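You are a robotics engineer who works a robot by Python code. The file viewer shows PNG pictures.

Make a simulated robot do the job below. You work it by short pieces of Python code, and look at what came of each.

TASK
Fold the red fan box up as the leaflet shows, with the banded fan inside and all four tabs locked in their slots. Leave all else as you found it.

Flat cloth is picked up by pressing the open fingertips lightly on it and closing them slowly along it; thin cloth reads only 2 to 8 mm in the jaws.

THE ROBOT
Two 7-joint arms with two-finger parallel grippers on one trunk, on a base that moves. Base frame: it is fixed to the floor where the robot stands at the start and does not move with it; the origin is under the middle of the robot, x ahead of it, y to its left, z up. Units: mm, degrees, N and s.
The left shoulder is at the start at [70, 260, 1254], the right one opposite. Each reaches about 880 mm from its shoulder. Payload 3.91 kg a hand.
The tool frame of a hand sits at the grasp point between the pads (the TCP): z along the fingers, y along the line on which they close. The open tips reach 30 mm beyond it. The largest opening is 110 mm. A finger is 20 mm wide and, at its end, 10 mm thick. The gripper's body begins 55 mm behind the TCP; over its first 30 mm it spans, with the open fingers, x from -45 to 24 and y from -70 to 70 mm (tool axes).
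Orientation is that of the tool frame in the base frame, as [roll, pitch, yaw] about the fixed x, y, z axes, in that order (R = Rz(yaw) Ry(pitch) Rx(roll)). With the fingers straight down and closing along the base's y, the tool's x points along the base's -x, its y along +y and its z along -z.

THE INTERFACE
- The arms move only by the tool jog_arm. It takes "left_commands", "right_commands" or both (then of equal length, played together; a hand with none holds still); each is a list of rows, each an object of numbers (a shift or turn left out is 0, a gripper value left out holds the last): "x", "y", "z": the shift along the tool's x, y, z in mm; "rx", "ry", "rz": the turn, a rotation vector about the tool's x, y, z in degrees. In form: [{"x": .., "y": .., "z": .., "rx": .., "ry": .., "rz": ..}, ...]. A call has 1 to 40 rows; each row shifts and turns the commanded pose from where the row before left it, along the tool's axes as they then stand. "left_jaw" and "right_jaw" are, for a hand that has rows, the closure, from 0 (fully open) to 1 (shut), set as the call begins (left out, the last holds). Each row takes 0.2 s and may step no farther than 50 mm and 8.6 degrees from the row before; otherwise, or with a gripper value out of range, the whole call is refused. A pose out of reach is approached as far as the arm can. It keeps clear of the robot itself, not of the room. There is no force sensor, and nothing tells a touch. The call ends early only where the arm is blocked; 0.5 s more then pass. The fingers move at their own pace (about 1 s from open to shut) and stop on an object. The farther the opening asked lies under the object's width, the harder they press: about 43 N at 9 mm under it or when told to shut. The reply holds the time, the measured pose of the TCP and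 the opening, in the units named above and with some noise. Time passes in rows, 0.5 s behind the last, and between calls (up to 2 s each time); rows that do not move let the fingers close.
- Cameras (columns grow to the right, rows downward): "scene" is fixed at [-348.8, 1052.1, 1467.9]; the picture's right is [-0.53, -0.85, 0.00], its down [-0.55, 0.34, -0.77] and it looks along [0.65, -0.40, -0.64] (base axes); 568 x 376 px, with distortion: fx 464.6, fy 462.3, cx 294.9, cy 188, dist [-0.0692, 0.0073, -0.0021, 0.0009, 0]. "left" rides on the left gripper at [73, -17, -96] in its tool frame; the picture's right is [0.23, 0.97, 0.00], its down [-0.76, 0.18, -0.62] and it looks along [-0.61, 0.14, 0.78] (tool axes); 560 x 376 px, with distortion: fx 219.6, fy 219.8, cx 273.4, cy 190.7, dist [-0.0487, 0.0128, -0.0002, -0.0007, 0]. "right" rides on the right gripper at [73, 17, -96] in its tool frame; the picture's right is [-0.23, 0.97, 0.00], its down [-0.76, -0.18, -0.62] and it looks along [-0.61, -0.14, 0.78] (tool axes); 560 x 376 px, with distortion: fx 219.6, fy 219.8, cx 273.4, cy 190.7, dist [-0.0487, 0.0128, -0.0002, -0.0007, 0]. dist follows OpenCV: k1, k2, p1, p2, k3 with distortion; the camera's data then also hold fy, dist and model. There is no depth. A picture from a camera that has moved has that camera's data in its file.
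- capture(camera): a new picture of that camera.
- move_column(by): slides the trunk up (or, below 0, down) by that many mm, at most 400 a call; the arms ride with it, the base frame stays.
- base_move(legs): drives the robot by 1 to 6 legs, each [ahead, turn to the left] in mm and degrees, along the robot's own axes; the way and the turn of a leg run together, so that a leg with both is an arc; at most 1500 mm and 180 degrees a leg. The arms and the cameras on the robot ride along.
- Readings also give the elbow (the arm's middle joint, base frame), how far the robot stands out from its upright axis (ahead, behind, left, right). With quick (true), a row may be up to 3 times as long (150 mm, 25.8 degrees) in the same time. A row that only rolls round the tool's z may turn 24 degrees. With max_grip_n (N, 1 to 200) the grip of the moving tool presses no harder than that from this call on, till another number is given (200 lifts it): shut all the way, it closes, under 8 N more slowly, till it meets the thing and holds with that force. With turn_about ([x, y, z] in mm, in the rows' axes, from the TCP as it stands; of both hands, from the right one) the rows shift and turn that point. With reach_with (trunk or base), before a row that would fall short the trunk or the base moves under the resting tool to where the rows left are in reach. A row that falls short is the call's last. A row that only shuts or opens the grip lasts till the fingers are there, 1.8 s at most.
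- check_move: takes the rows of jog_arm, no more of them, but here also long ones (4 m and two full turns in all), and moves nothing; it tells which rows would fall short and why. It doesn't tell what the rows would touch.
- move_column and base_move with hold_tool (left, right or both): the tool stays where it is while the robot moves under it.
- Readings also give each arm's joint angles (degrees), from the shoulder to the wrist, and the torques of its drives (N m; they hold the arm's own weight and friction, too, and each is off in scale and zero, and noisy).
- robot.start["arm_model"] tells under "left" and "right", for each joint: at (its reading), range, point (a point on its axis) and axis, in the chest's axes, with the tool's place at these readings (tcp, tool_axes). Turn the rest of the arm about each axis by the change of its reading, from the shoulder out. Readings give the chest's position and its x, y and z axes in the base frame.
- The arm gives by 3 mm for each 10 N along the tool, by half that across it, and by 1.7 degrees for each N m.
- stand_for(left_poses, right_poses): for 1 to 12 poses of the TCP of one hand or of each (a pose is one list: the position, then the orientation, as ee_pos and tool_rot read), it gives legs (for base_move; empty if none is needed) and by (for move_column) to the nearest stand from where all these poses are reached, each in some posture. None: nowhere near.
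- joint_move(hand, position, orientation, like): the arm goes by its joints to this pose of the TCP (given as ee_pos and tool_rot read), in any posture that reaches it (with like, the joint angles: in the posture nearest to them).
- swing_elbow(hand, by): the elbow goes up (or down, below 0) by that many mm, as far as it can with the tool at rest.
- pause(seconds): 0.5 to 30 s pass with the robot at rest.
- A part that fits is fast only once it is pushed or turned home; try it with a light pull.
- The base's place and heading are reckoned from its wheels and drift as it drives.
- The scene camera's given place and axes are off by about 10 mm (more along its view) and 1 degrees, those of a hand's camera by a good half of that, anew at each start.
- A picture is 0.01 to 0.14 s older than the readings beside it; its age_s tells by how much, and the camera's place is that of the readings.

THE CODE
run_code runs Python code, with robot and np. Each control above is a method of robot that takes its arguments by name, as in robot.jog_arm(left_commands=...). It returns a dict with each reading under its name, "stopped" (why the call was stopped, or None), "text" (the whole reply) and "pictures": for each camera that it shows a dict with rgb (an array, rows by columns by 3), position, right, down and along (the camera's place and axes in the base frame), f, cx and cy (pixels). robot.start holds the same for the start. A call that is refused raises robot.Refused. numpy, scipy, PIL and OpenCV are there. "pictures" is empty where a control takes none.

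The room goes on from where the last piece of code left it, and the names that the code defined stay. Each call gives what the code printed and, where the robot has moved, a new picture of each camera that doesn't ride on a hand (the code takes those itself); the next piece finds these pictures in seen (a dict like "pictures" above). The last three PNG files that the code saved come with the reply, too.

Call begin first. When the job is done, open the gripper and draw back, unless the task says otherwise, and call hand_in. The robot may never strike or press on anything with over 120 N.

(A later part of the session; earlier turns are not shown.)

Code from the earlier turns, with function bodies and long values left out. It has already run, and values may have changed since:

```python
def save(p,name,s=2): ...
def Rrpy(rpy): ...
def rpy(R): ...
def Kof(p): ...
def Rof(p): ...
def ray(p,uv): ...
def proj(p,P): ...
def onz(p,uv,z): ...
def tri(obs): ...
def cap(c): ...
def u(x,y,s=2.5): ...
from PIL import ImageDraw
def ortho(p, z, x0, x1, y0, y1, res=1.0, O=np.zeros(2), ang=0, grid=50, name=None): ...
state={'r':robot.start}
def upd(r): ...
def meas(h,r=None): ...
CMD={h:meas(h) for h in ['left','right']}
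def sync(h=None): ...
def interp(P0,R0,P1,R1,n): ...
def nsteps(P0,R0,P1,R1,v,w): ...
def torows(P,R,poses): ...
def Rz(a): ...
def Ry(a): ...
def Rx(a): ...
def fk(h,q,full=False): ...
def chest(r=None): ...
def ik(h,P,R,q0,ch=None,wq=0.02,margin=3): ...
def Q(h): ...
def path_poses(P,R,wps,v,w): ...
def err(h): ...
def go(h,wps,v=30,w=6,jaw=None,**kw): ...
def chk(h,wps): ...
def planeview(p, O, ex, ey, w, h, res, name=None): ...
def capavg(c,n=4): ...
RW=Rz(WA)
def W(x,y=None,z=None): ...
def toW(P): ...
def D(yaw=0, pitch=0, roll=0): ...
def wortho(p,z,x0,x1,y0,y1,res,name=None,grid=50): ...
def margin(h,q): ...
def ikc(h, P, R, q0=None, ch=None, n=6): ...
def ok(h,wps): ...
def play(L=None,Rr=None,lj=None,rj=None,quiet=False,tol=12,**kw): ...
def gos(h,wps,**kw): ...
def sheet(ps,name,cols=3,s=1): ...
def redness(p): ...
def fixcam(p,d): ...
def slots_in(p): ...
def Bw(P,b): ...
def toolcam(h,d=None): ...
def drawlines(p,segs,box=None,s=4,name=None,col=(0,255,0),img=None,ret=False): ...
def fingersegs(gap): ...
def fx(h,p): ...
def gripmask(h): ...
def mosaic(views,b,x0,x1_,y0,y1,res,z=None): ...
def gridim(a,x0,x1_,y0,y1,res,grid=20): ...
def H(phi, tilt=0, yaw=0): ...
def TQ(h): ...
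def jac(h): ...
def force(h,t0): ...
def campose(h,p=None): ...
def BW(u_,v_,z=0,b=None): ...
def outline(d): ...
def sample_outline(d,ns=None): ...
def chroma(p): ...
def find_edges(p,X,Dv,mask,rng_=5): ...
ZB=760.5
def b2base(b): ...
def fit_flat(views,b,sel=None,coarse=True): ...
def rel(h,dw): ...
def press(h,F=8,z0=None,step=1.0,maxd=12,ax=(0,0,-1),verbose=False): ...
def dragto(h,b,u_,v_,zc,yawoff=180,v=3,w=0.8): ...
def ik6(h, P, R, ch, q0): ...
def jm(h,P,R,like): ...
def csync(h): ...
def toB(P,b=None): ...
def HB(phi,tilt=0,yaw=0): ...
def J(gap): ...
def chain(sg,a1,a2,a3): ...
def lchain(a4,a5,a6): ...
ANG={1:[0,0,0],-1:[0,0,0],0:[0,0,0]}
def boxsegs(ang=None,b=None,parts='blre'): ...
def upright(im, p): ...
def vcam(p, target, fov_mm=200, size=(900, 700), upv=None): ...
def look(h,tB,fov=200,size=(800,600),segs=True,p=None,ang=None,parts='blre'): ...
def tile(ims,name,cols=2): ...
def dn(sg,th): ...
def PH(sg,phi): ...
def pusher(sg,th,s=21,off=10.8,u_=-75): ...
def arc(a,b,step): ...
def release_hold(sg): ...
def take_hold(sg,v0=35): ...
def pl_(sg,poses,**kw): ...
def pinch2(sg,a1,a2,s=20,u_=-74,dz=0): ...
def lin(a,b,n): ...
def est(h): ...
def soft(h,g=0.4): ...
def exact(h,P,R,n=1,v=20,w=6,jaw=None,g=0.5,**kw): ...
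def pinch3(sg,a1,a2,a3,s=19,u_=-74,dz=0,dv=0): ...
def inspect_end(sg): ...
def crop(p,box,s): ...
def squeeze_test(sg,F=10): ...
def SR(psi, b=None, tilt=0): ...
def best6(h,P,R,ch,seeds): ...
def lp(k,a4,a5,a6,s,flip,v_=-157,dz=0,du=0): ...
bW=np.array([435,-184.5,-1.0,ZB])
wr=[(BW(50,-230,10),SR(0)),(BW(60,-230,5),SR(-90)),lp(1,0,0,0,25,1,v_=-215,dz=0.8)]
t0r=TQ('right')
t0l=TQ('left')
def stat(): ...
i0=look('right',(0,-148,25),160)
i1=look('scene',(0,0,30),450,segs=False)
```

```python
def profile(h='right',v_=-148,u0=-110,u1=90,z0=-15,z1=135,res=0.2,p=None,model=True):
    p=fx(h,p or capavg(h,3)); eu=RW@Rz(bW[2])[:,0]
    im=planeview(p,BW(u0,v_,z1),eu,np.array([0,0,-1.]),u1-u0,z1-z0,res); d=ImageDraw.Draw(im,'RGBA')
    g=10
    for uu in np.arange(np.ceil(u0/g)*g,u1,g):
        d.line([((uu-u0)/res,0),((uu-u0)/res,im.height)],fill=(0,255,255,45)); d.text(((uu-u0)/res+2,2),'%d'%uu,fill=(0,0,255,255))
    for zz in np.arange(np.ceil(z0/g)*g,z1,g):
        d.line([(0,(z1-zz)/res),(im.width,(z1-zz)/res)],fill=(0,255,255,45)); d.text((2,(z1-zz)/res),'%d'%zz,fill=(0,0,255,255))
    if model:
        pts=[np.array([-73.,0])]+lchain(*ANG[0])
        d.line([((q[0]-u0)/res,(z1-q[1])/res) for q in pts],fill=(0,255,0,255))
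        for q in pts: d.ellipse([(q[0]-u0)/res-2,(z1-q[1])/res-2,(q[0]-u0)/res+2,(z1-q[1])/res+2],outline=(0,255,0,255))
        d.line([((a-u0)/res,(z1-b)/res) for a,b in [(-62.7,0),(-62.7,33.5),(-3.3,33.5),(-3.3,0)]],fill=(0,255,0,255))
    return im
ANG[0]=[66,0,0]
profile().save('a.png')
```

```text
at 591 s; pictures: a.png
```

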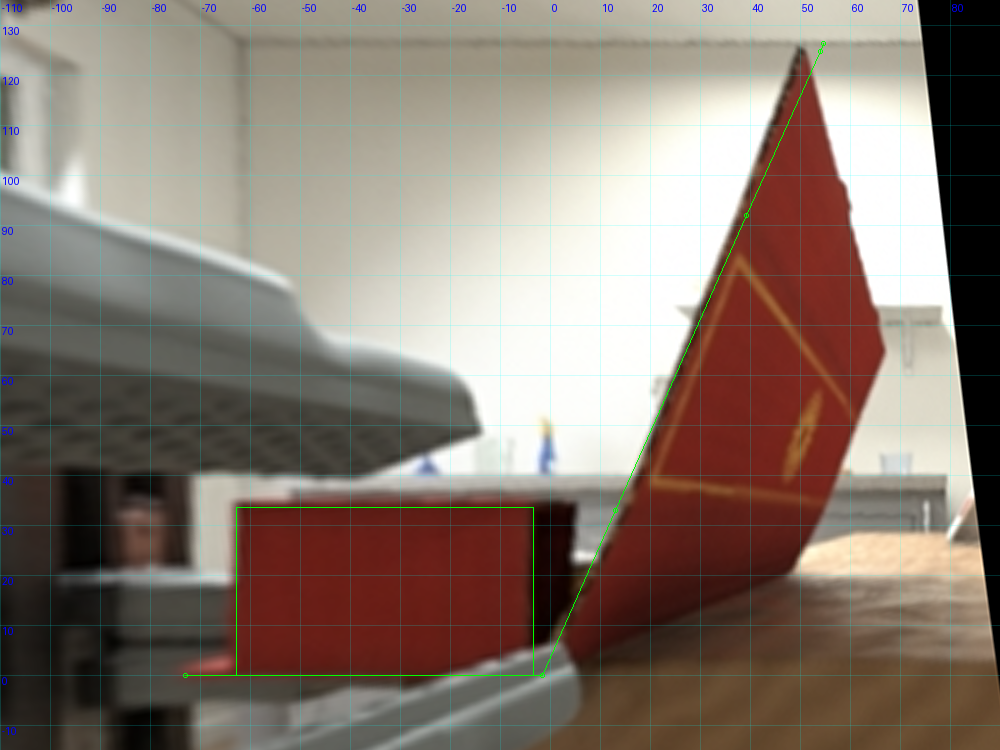

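```python
s5=57
wr=[(BW(20,-225,50),SR(-40)),lp(1,63.5,5.5,0,s5,1,v_=-210,dz=0.8)]
if gos('right',wr,v=15,w=8,jaw=J(20)):
    exact('right',*lp(1,63.5,5.5,0,s5,1,v_=-200,dz=0.8))
    exact('right',*lp(1,63.5,5.5,0,s5,1,v_=-157,dz=0.8),v=6)
    ANG[0]=[63.5,5.5,0]; i0=look('right',(25,-148,60),160)
    go('right',[CMD['right']],jaw=1,max_grip_n=42,quiet=True); upd(robot.pause(seconds=0.8))
    t0r=TQ('right'); t0l=TQ('left'); stat()
    play(Rr=[lp(1,a4,a5,0,s5,1,v_=-157,dz=1.0) for a4,a5 in lin((63.5,5.5),(60,40),14)+lin((60,40),(52,75),14)],tol=6); stat()
    ANG[0]=[52,75,0]
    tile([i0,look('right',(0,-148,35),160)],'a.png')
```

```text
right [ 466.14 -395.63  848.2 ] err [-0.18 -0.55  1.47] [ 0.07 -0.1  -0.21] gap 19.9 q [ 47.  34. -86.  68.  -3.  55.  67.]
right at [  36.37 -201.53   86.39] err [ 1.36 -1.55  0.15] [0.19 0.27 0.16] gap 19.9 q [ 47.  33. -86.  67.  -4.  55.  67.]
right at [  35.34 -156.25   86.38] err [0.37 0.74 0.14] [ 0.18 -0.02  0.07] gap 19.9 q [ 47.  29. -86.  67.  -4.  50.  67.]
FR [0. 0. 0.] dq7 0.0 FL [0. 0. 0.] dTL [0. 0. 0.] gaps 1.1 1.0 1249.7
right [ 417.71 -341.44  836.3 ] err [-0.91 -0.2   0.91] [ 0.18  0.2  -0.04] gap 1.0 q [  48.   32. -101.   76.   16.   44.   17.]
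FR [-2.52 -1.72  5.97] dq7 -0.04 FL [ 2.05  0.74 -0.37] dTL [-0.09  0.21  0.1 ] gaps 1.1 1.0 1249.9
at 606 s; pictures: scene, a.png
```

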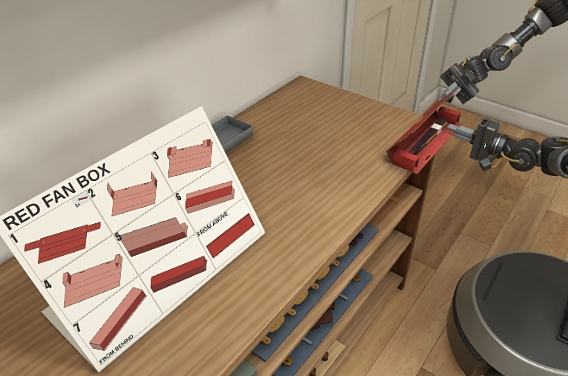

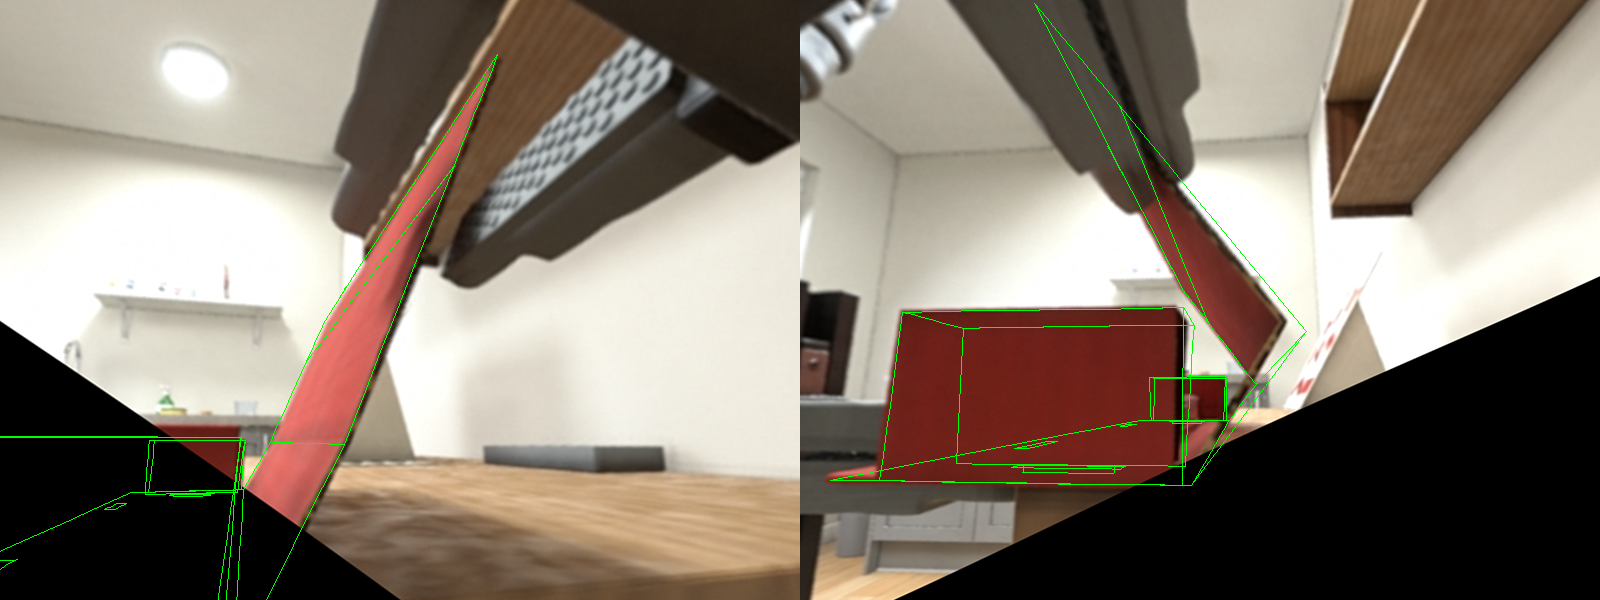

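```python
play(Rr=[lp(1,a4,a5,0,s5,1,v_=-157,dz=1.0+k,du=k) for a4,a5,k in lin((52,75,0),(37,113,1.5),16)],tol=6); stat()
ANG[0]=[37,113,0]
profile(u0=-80,u1=60,z0=-15,z1=90,res=0.13).save('a.png')
```

```text
right [ 409.13 -341.32  813.8 ] err [-2.52 -0.2   0.63] [ 0.26  0.1  -0.05] gap 1.0 q [  48.   30. -106.   72.   22.   46.   -4.]
FR [-3.62 -0.02  4.72] dq7 -0.18 FL [ 4.04 -0.01 -0.35] dTL [0.02 0.24 0.  ] gaps 1.1 1.0 1249.9
at 610 s; pictures: scene, a.png
```

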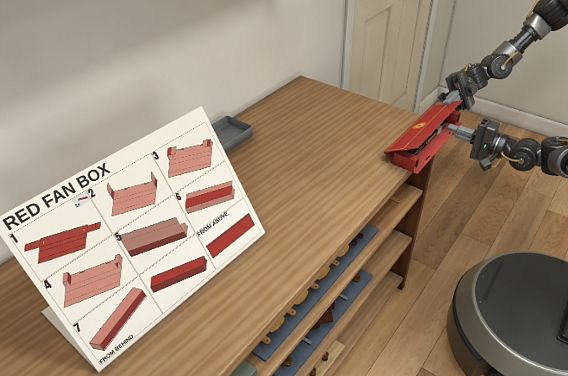

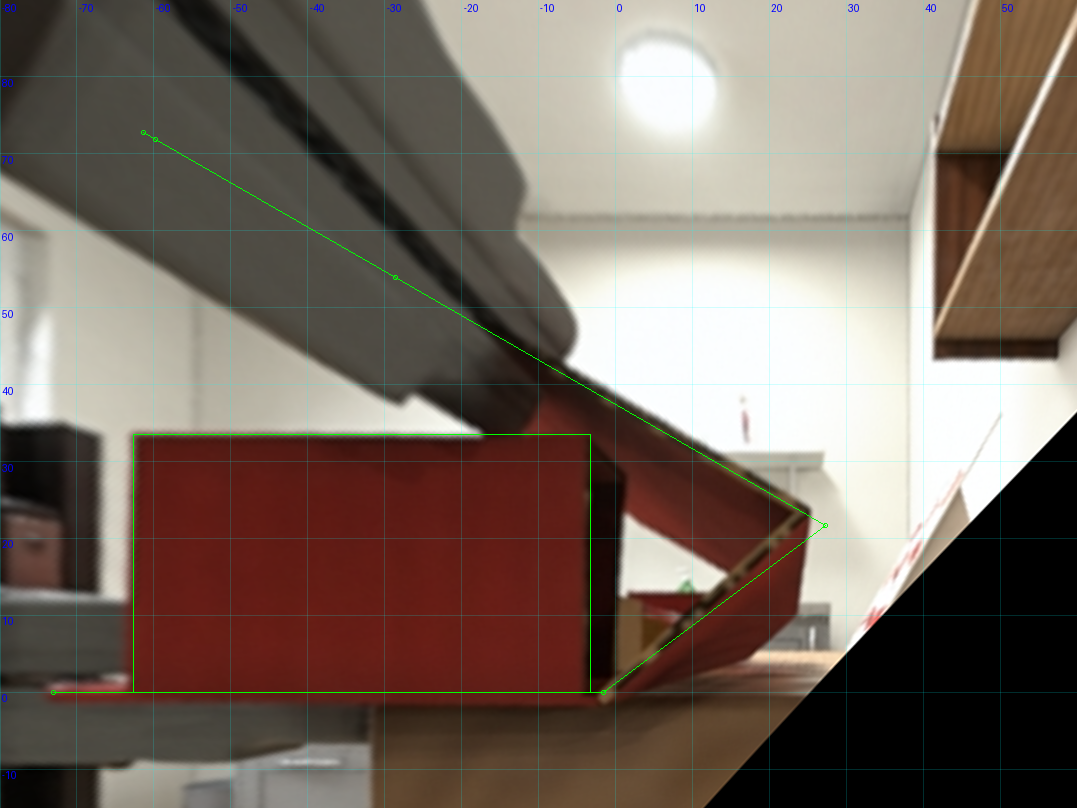

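```python
play(Rr=[lp(1,a4,a5,0,s5,1,v_=-157,dz=2.5,du=1.5) for a4,a5 in lin((37,113),(32,119),4)],tol=6); stat()
upd(robot.pause(seconds=1))
play(Rr=[lp(1,a4,a5,0,s5,1,v_=-157,dz=1.0+k,du=k) for a4,a5,k in lin((32,119,1.5),(55,91,1),14)],tol=6); stat()
go('right',[CMD['right']],jaw=J(16),quiet=True)
go('right',[lp(1,55,91,0,s5,1,v_=-215,dz=2)],v=8,quiet=True)
gos('right',[(BW(-30,-215,-10),SR(60))],w=8,v=15)
ANG[0]=[58,88,0]
profile(u0=-100,u1=50,z0=-15,z1=105,res=0.14).save('a.png')
```

```text
right [ 410.27 -340.37  810.4 ] err [-2.67  0.77  0.69] [-0.  -0.1  0.2] gap 1.0 q [  48.   29. -106.   71.   22.   46.   -5.]
FR [-4.36 -0.1   6.58] dq7 -0.02 FL [ 4.02  0.14 -0.38] dTL [-0.14  0.23 -0.05] gaps 1.1 1.0 1251.6
right [ 403.75 -341.3   824.1 ] err [-1.41 -0.3   0.24] [-0.08  0.   -0.44] gap 1.0 q [  49.   32. -107.   76.   22.   43.    0.]
FR [0.09 0.42 0.78] dq7 -0.06 FL [ 0.59 -1.55  1.28] dTL [ 0.31 -0.19  0.04] gaps 1.1 1.0 1250.2
right [ 400.44 -401.01  749.3 ] err [-0.81 -2.06 -1.2 ] [0.15 0.1  0.06] gap 16.2 q [  41.   23. -117.   45.   55.   58.  -70.]
at 621 s; pictures: scene, a.png
```

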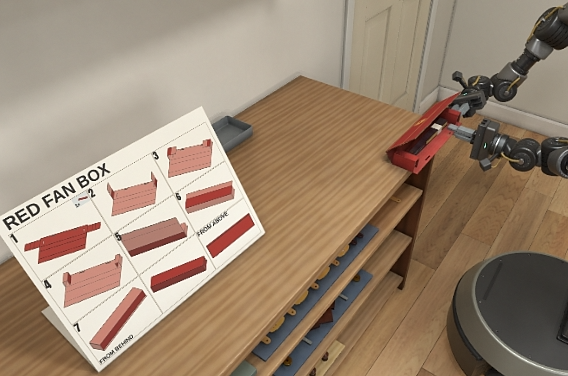

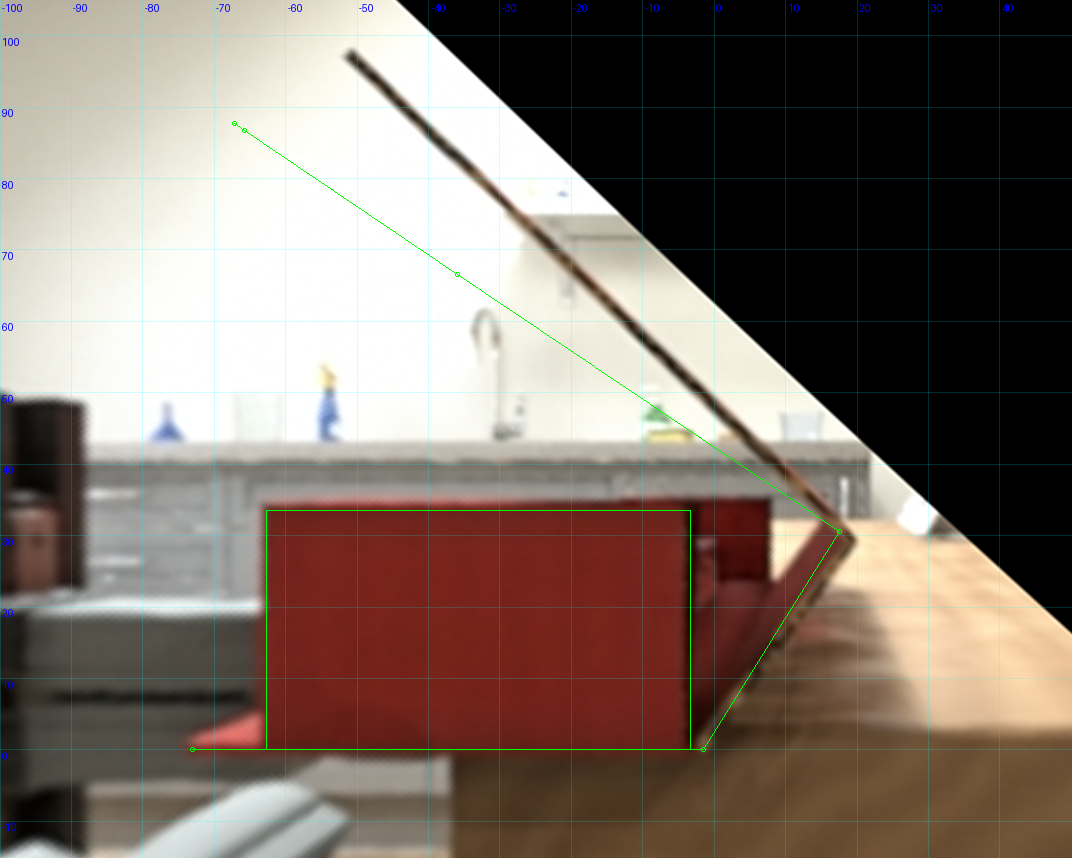

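```python
def lchain(a4,a5,a6):
    p=[np.array([-1.5,0])]; th=0
    for l,a in ((36,a4),(63.8,a5),(35,a6)):
        th+=a; p.append(p[-1]+l*np.array([np.cos(np.radians(th)),np.sin(np.radians(th))]))
    p.append(p[-1]+1.8*np.array([np.cos(np.radians(th)),np.sin(np.radians(th))]))
    return p
s6=20
wr=[(BW(-35,-215,50),SR(10)),lp(2,54.4,81.8,0,s6,1,v_=-210,dz=0.3)]
if gos('right',wr,v=15,w=8,jaw=J(20)):
    exact('right',*lp(2,54.4,81.8,0,s6,1,v_=-200,dz=0.3))
    exact('right',*lp(2,54.4,81.8,0,s6,1,v_=-157,dz=0.3),v=6)
    ANG[0]=[54.4,81.8,0]; i0=look('right',(-25,-148,65),160)
    go('right',[CMD['right']],jaw=1,max_grip_n=42,quiet=True); upd(robot.pause(seconds=0.8))
    t0r=TQ('right'); t0l=TQ('left'); stat()
    play(Rr=[lp(2,*a,s6,1,v_=-157,dz=0.5) for a in lin((54.4,81.8,0),(58,80,50),18)],tol=6); stat()
    ANG[0]=[58,80,50]
    tile([i0,look('right',(-25,-148,55),160)],'a.png')
```

```text
right [ 389.61 -395.23  847.6 ] err [-0.7  -1.48 -0.47] [-0.28  0.41 -0.02] gap 19.9 q [  51.   40. -108.   84.   22.   44.    9.]
right at [ -40.94 -200.6    87.21] err [ 0.07 -0.6  -0.36] [ 0.1   0.38 -0.17] gap 19.9 q [  52.   39. -110.   84.   24.   43.   10.]
right at [ -41.04 -156.77   87.7 ] err [-0.01  0.23  0.12] [ 0.02 -0.32  0.35] gap 19.9 q [  52.   34. -110.   84.   22.   39.    9.]
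FR [0. 0. 0.] dq7 0.0 FL [0. 0. 0.] dTL [0. 0. 0.] gaps 1.1 0.7 1250.2
right [ 382.32 -340.41  830.5 ] err [-0.31  0.2  -0.94] [0.  0.3 0.4] gap 0.7 q [  54.   31. -120.   80.   34.   38.  -37.]
FR [-1.73  0.64 -2.03] dq7 -0.25 FL [0.13 0.32 2.82] dTL [-0.08 -0.57 -0.04] gaps 1.1 0.7 1250.4
at 634 s; pictures: scene, a.png
```

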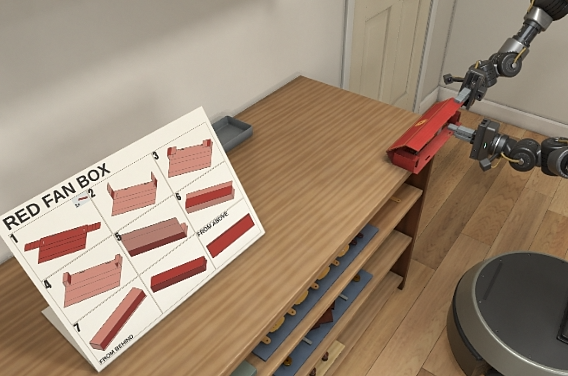

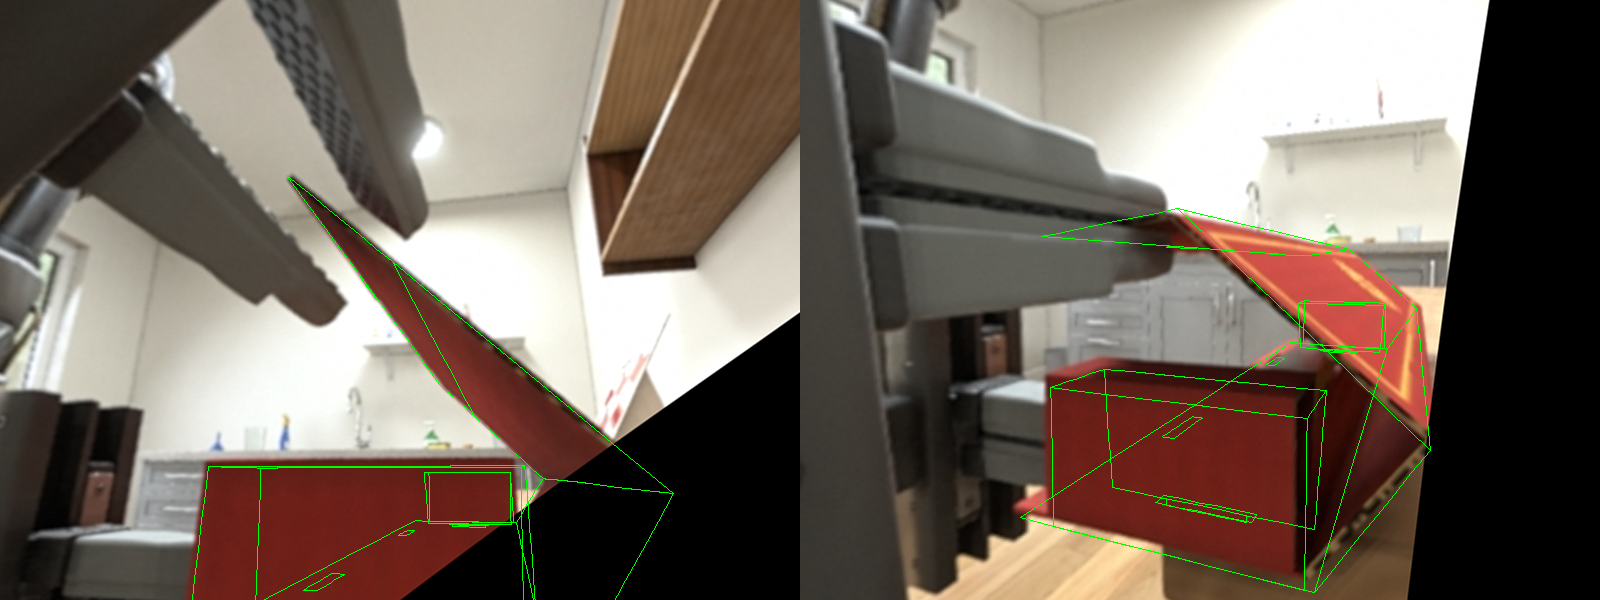

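```python
play(Rr=[lp(2,*a,s6,1,v_=-157,dz=0) for a in lin((58,80,50),(58,81,97),16)],tol=6); stat()
ANG[0]=[58,81,97]; i0=profile(u0=-90,u1=40,z0=-15,z1=105,res=0.17)
upd(robot.pause(seconds=1))
play(Rr=[lp(2,*a,s6,1,v_=-157,dz=0) for a in lin((58,81,97),(55,82,70),10)],tol=6); stat()
go('right',[CMD['right']],jaw=J(16),quiet=True)
go('right',[lp(2,55,82,70,s6,1,v_=-215,dz=0)],v=8,quiet=True)
gos('right',[(BW(-40,-215,-5),SR(65))],w=8,v=15)
ANG[0]=[55,82,68]
tile([i0,profile(u0=-90,u1=40,z0=-15,z1=105,res=0.17)],'a.png')
```

```text
right [ 391.45 -341.29  815.7 ] err [ 0.94 -0.55 -0.61] [-0.45  0.1   0.24] gap 0.7 q [  55.   28. -127.   74.   44.   38.  -78.]
FR [-1.25 -0.65 -2.02] dq7 -0.08 FL [0.59 1.15 2.13] dTL [-0.37 -0.28  0.01] gaps 1.1 0.7 1250.3
right [ 387.35 -341.04  825.2 ] err [ 0.42 -0.35  0.78] [-0.09  0.    0.25] gap 0.7 q [  53.   30. -120.   78.   35.   39.  -55.]
FR [-1.03 -0.3   0.28] dq7 -0.05 FL [ 1.26  1.08 -0.47] dTL [-0.32  0.18  0.09] gaps 1.1 0.7 1250.3
right [ 391.94 -399.08  756.  ] err [ 0.69 -0.31  0.5 ] [-0.08  0.    0.32] gap 15.6 q [  43.   26. -118.   52.   50.   55.  -80.]
at 645 s; pictures: scene, a.png
```

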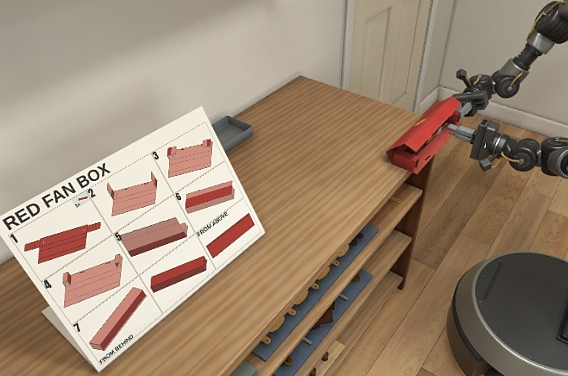

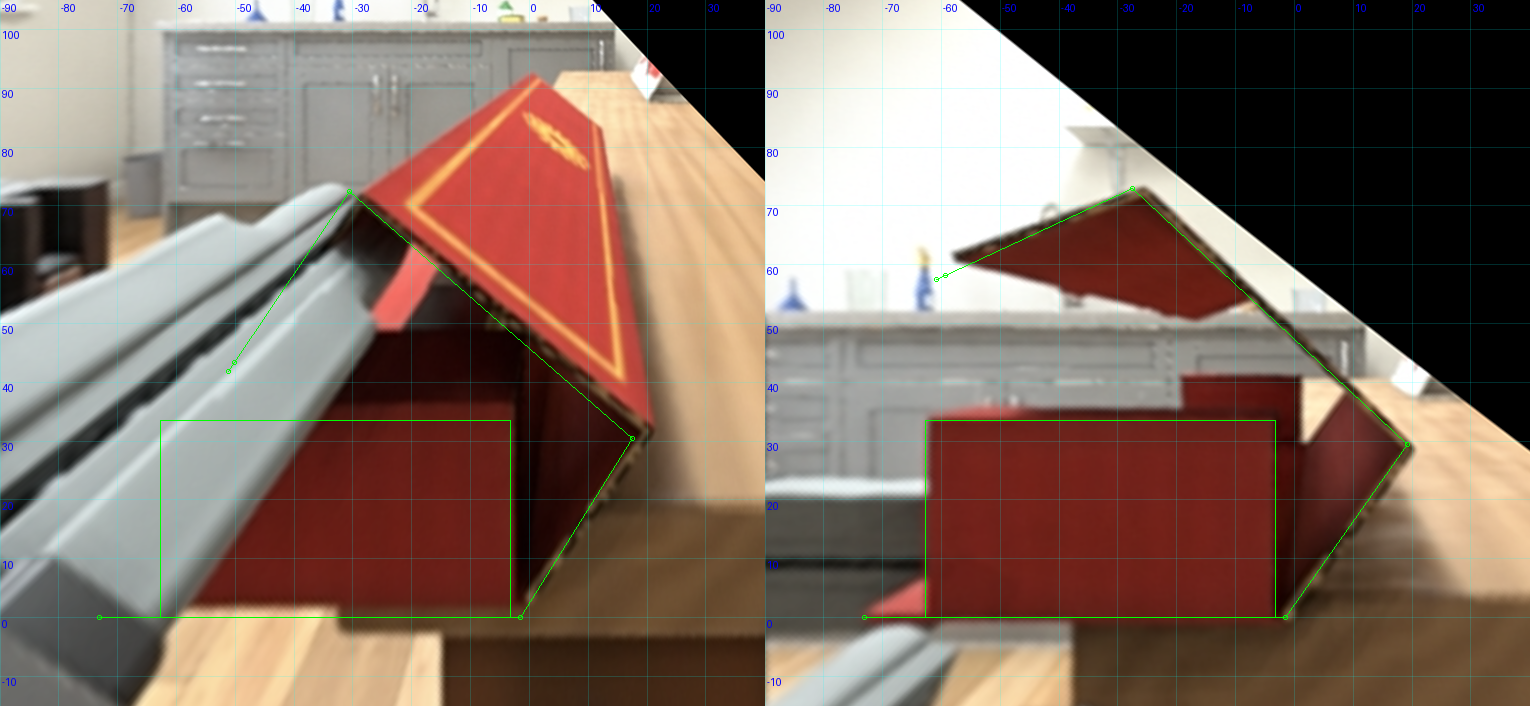

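```python
ANG[0]=[53.5,82.5,64]
go('right',[(BW(-40,-235,20),SR(80))],v=15,quiet=True)
dv=RW@Rz(bW[2])[:,1]
go('left',[(CMD['left'][0]+dv*30,None)],v=3,tol=6)
bW=np.array([bW[0]+0.52,bW[1]+30,bW[2],ZB])
go('left',[CMD['left']],jaw=J(14),quiet=True); upd(robot.pause(seconds=0.5))
i0=profile(u0=-90,u1=40,z0=-15,z1=105,res=0.17)
go('left',[(BW(-120,-100,0.6),HB(0))],v=8,quiet=True)
vh=-42
exact('left',BW(-120,vh,0.5),HB(0),v=15)
i1=look('left',(-70,-40,10),200)
tile([i0,i1],'a.png')
```

```text
left [ 353.02 -253.29  761.6 ] err [-0.27 -1.18  0.3 ] [-0.1  0.  -0.1] gap 1.1 q [-10.  -3. -51.  78.  50.  17. -84.]
left at [-120.1   -43.06    0.32] err [-0.12 -1.06 -0.18] [ 0.06  0.03 -0.08] gap 14.1 q [-15.   5. -50.  87.  51.  17. -83.]
at 652 s; pictures: scene, a.png
```

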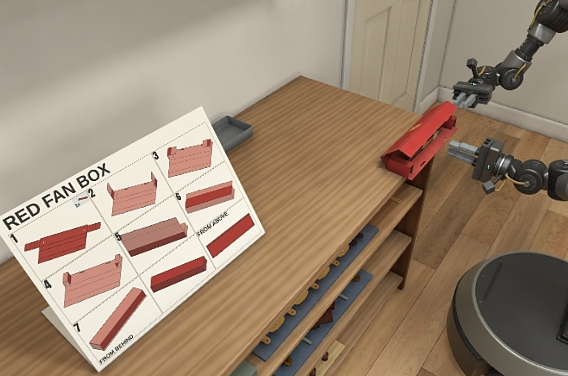

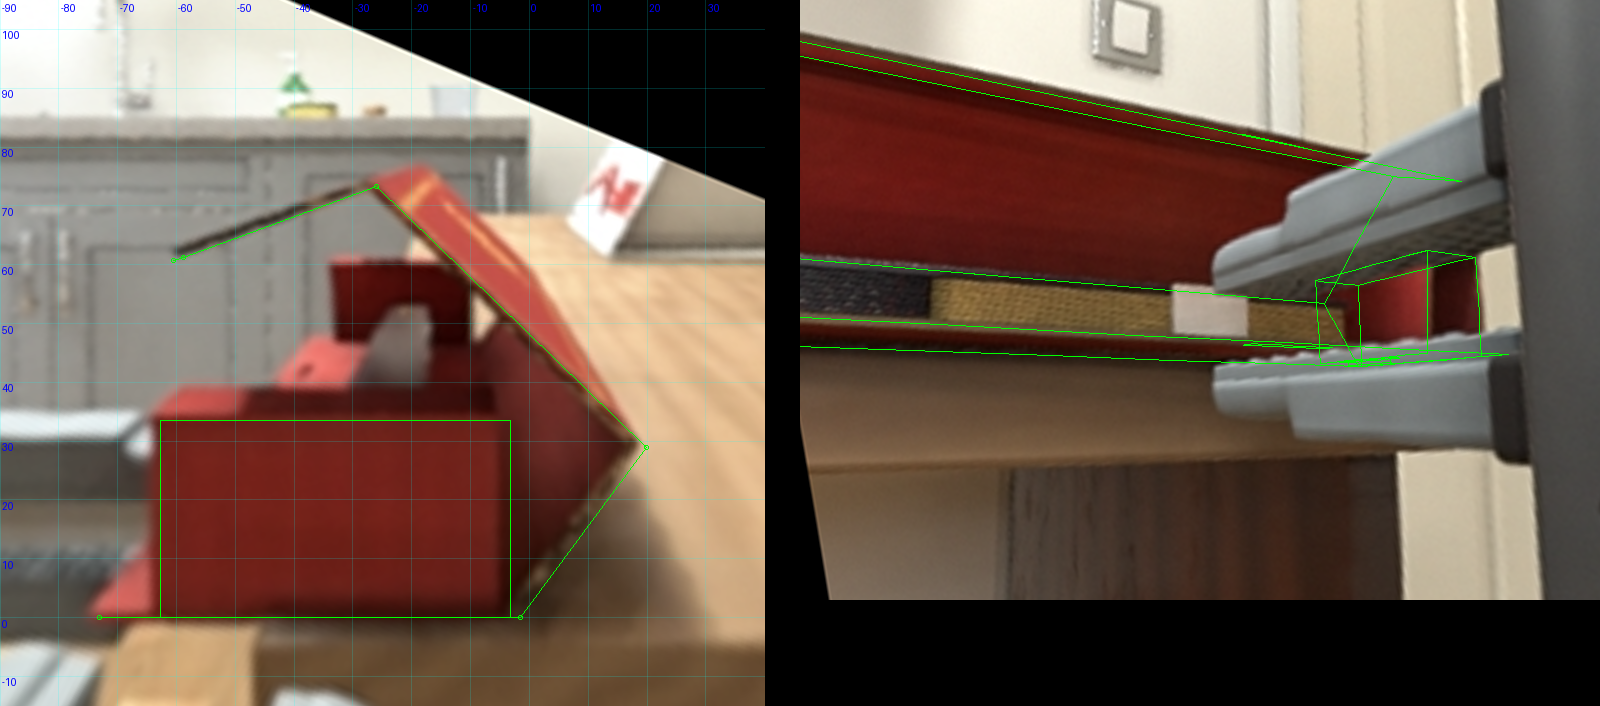

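```python
bW[0]=434.7
exact('left',BW(-80.5,vh,0.5),HB(0),v=6)
t0l=TQ('left')
go('left',[CMD['left']],jaw=1,max_grip_n=42,quiet=True); upd(robot.pause(seconds=0.8)); print(state['r']['left_finger_gap'],force('left',t0l))
def clampP(uc,z=24,vt=-92): return BW(uc,vt-30,z),SR(90)
print(ok('right',[clampP(-26,vt=-190),clampP(-26),clampP(-50),clampP(-33),clampP(-33,14)]))
go('right',[clampP(-26,vt=-190)],v=10,jaw=J(102),max_grip_n=200,quiet=True)
exact('right',*clampP(-26,vt=-175))
tile([profile(u0=-110,u1=60,z0=-15,z1=105,res=0.17)],'a.png')
```

```text
left at [-80.48 -41.56   1.04] err [0.03 0.44 0.54] [ 0.03  0.01 -0.08] gap 14.1 q [-11.   4. -49.  84.  49.  14. -82.]
1.3 [-1.6   0.44  0.35]
True
right at [ -25.81 -205.36   23.44] err [ 0.19 -0.37 -0.56] [ 0.04 -0.08  0.12] gap 102.1 q [  50.   23. -128.   57.   56.   45. -101.]
at 659 s; pictures: scene, a.png
```

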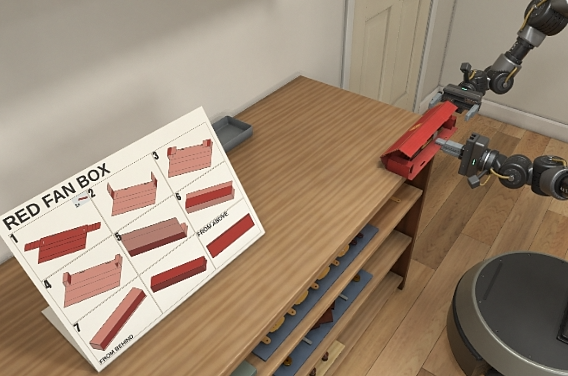

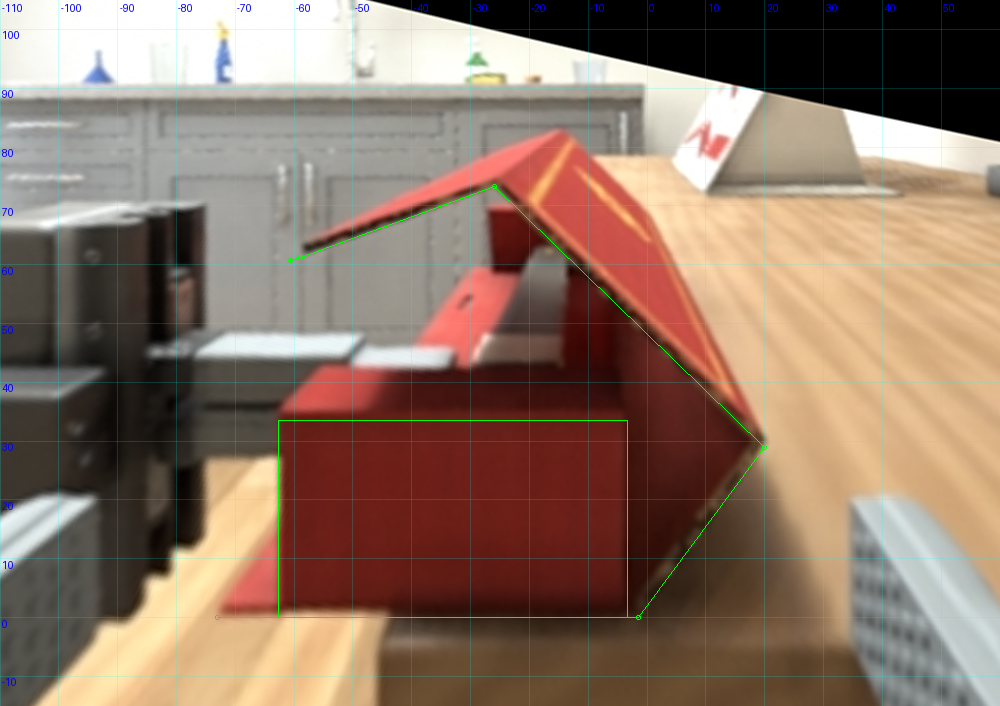

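```python
exact('right',*clampP(-26),v=8)
t0r=TQ('right'); t0l=TQ('left')
go('right',[clampP(-40)],v=1.5,tol=6); stat()
ANG[0]=[75,82.5,64]; i0=look('right',(-35,-148,30),190)
go('right',[clampP(-50)],v=1.5,tol=6); stat()
ANG[0]=[88,82.5,64]
tile([i0,look('right',(-35,-148,30),190),look('left',(-70,-40,10),200,segs=False),look('scene',(-30,0,30),450,segs=False)],'a.png')
```

```text
right at [ -26.14 -122.24   23.79] err [-0.15 -0.24 -0.21] [ 0.   -0.12  0.03] gap 102.1 q [  50.   15. -128.   56.   51.   38. -103.]
right [ 395.11 -276.98  786.7 ] err [ 2.54 -1.2   2.2 ] [ 0.27 -0.54 -0.4 ] gap 102.6 q [  50.   17. -125.   62.   46.   37. -109.]
FR [6.99 1.62 3.33] dq7 0.09 FL [-3.32 -0.09  0.74] dTL [-0.03 -0.21  0.01] gaps 1.3 102.6 1249.9
right [ 384.64 -277.82  786.6 ] err [ 2.06 -2.21  2.1 ] [ 0.23 -0.44 -0.2 ] gap 102.5 q [  50.   18. -126.   64.   46.   36. -111.]
FR [6.16 1.17 3.12] dq7 0.09 FL [-3.5   0.09  1.14] dTL [-0.03 -0.23 -0.04] gaps 1.3 102.5 1249.8
at 666 s; pictures: scene, a.png
```

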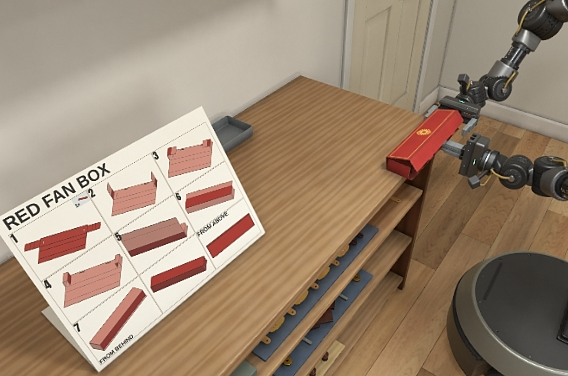

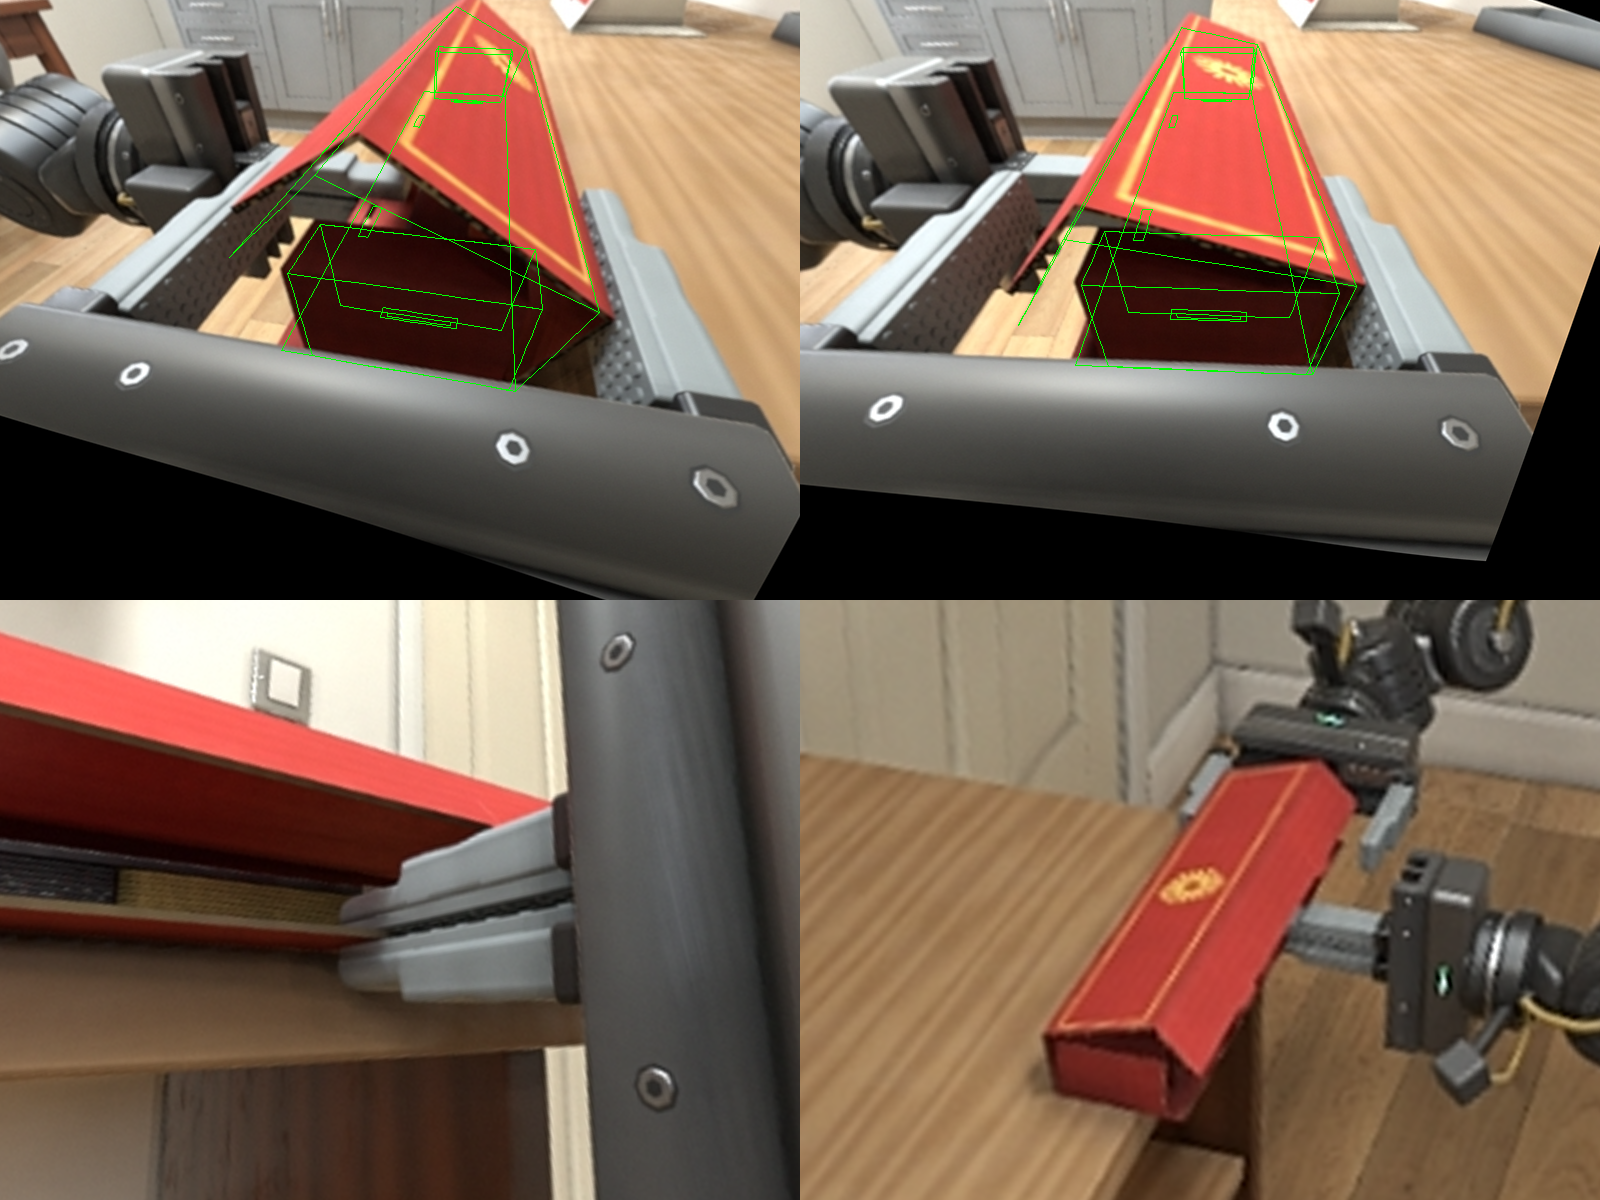

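```python
go('right',[clampP(-54)],v=1,tol=6); stat()
back=-54+51
ims=[]
for gap in (94,86,79):
    go('right',[clampP(back-gap/2)],v=1.5,tol=6,quiet=True)
    go('right',[CMD['right']],jaw=J(gap),quiet=True); stat()
    ims.append(profile(u0=-110,u1=25,z0=-5,z1=75,res=0.17,model=False))
ims.append(look('left',(-70,-40,10),200,segs=False,size=(794,470)))
tile(ims,'a.png')
```

```text
right [ 380.67 -275.89  787.3 ] err [ 2.09 -0.35  2.8 ] [ 0.14 -0.27 -0.3 ] gap 102.5 q [  50.   18. -127.   65.   46.   35. -111.]
FR [6.31 2.49 1.11] dq7 -0.06 FL [-3.51 -0.28  0.4 ] dTL [ 0.13 -0.11  0.02] gaps 1.3 102.5 1249.8
FR [ 5.22  1.62 -1.09] dq7 -0.12 FL [-3.03 -0.17 -0.14] dTL [-0.02  0.07  0.03] gaps 1.3 94.4 1249.8
FR [ 4.41  1.56 -1.23] dq7 -0.14 FL [-2.22 -0.24 -0.62] dTL [-0.06  0.1   0.06] gaps 1.3 86.5 1249.8
FR [ 4.5   1.22 -1.28] dq7 -0.03 FL [-2.43  0.28  0.01] dTL [-0.14  0.05  0.03] gaps 1.3 79.6 1249.8
at 672 s; pictures: scene, a.png
```

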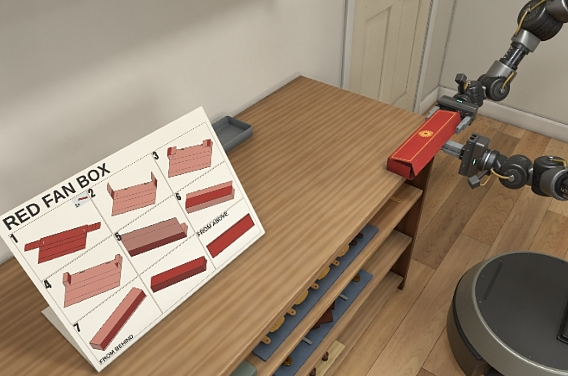

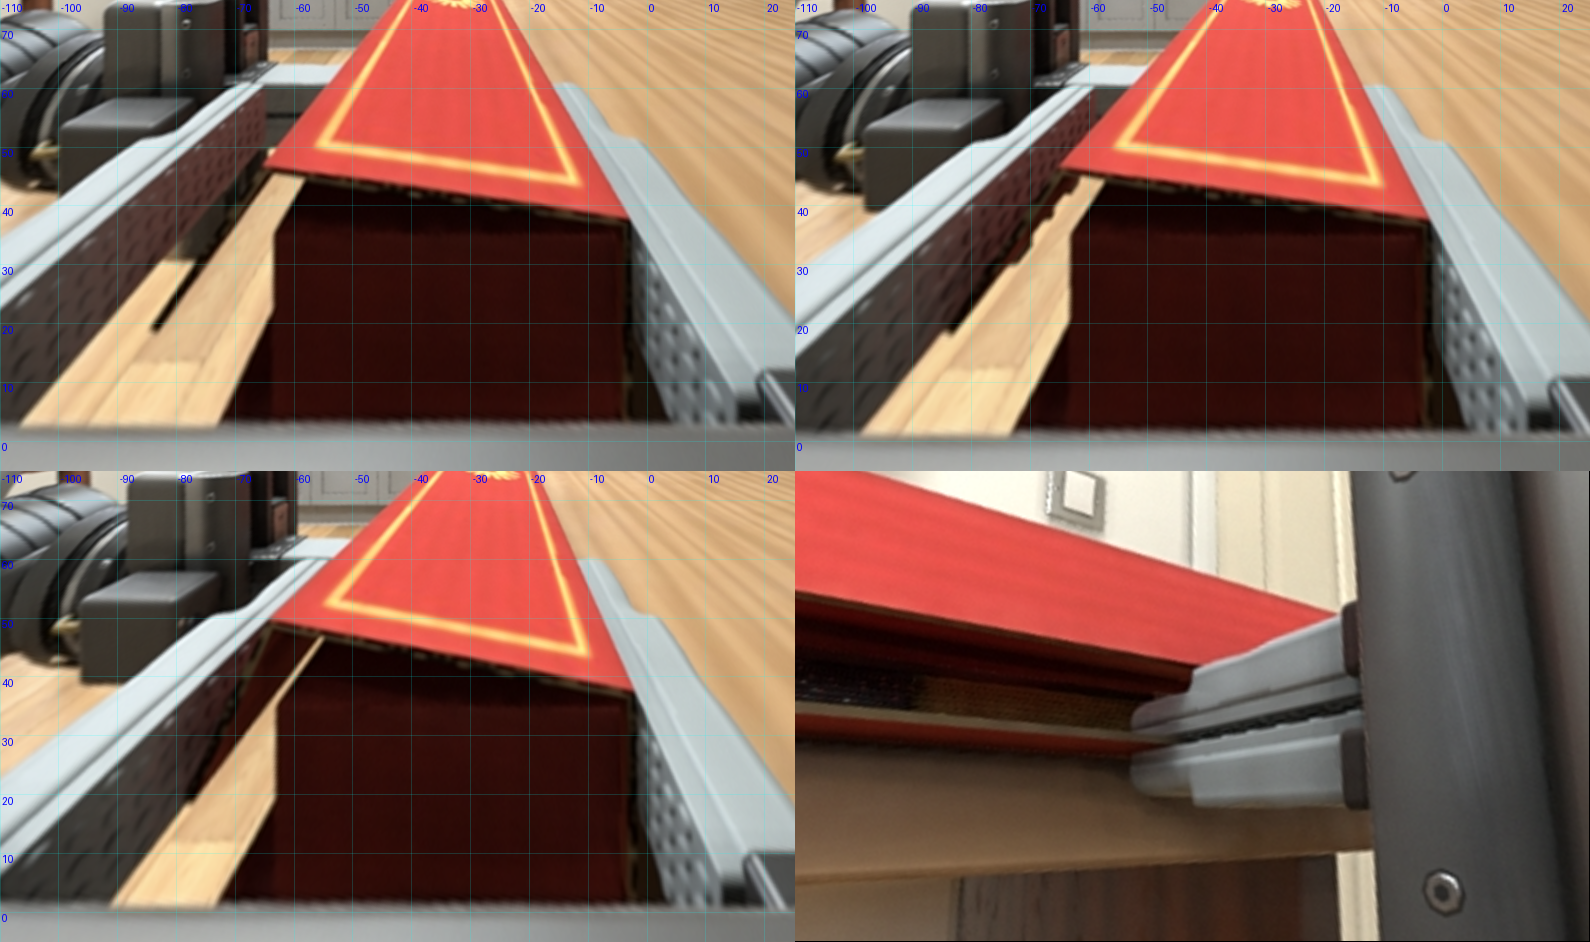

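```python
ims=[]
for gap,z in ((73,23),(66,20)):
    go('right',[clampP(back+0.5-gap/2,z)],v=1,tol=6,quiet=True)
    go('right',[CMD['right']],jaw=J(gap),quiet=True); stat()
    ims.append(profile(u0=-110,u1=25,z0=-5,z1=75,res=0.17,model=False))
ims.append(look('left',(-70,-40,10),200,segs=False,size=(794,470)))
ims.append(look('scene',(-30,0,30),450,segs=False,size=(794,470)))
tile(ims,'a.png')
```

```text
FR [ 4.46  0.98 -1.09] dq7 -0.04 FL [-1.73  0.44 -0.65] dTL [-0.27  0.06  0.07] gaps 1.3 72.8 1249.8
FR [ 2.26 -2.6   0.56] dq7 0.04 FL [-3.77  1.13  0.49] dTL [-0.31 -0.14  0.04] gaps 1.3 66.4 1249.8
at 676 s; pictures: scene, a.png
```

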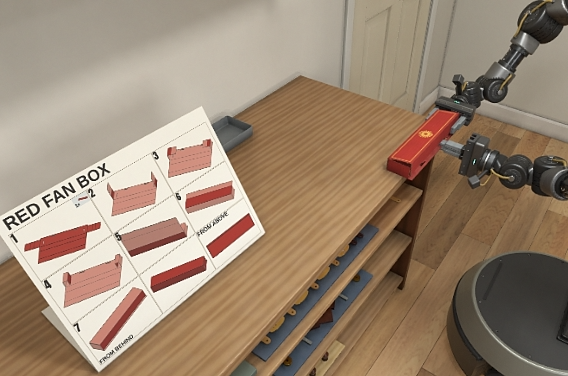

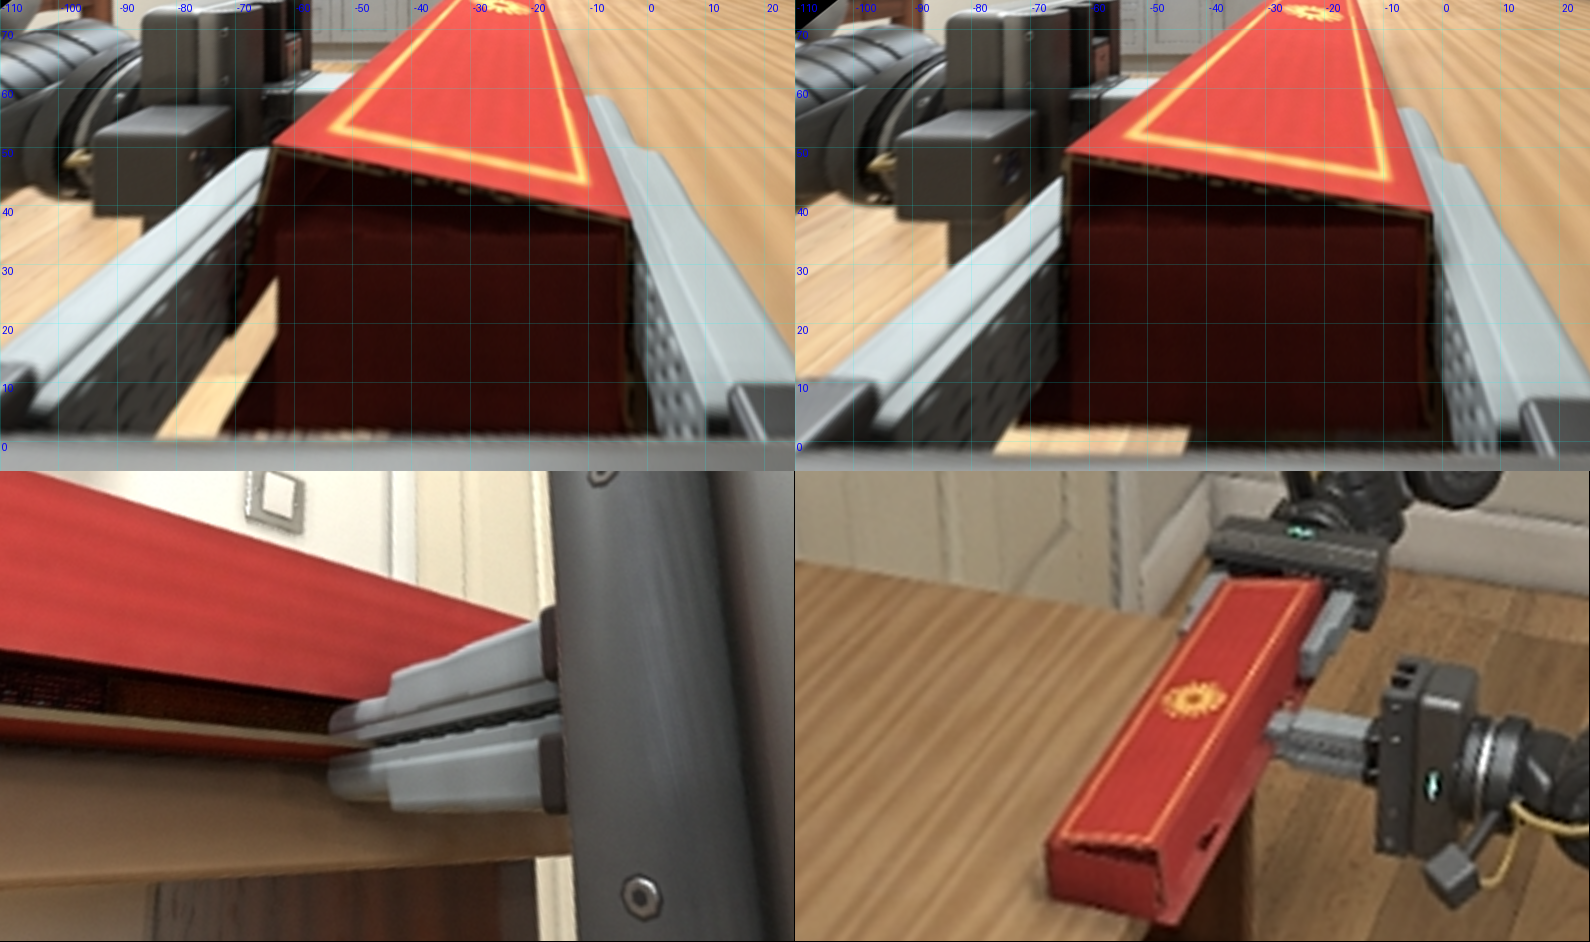

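```python
go('right',[clampP(back+1.5-33,20)],v=1,tol=6,quiet=True)
go('left',[(BW(-80.5,vh,-1.0),HB(0))],v=1,jaw=J(6),quiet=True); upd(robot.pause(seconds=0.5)); stat()
go('left',[(BW(-112,vh,-1.2),HB(0))],v=2,quiet=True); stat()
go('left',[(BW(-125,-30,15),HB(0))],v=6,quiet=True)
go('left',[(BW(-125,-15,18),HB(0))],v=6,jaw=J(76),quiet=True)
ims=[profile(u0=-110,u1=25,z0=-5,z1=75,res=0.17,model=False),look('left',(-70,-60,15),220,segs=False,size=(794,470)),look('scene',(-30,0,30),450,segs=False,size=(794,470))]
tile(ims,'a.png')
```

```text
FR [ 0.75  0.46 -1.32] dq7 -0.01 FL [ 0.54  0.12 -0.61] dTL [-0.1   0.15  0.01] gaps 6.6 66.0 1249.8
FR [ 0.86  0.34 -1.29] dq7 0.02 FL [ 3.07 -0.02 -1.06] dTL [-0.13  0.26  0.06] gaps 6.6 65.9 1249.8
at 683 s; pictures: scene, a.png
```

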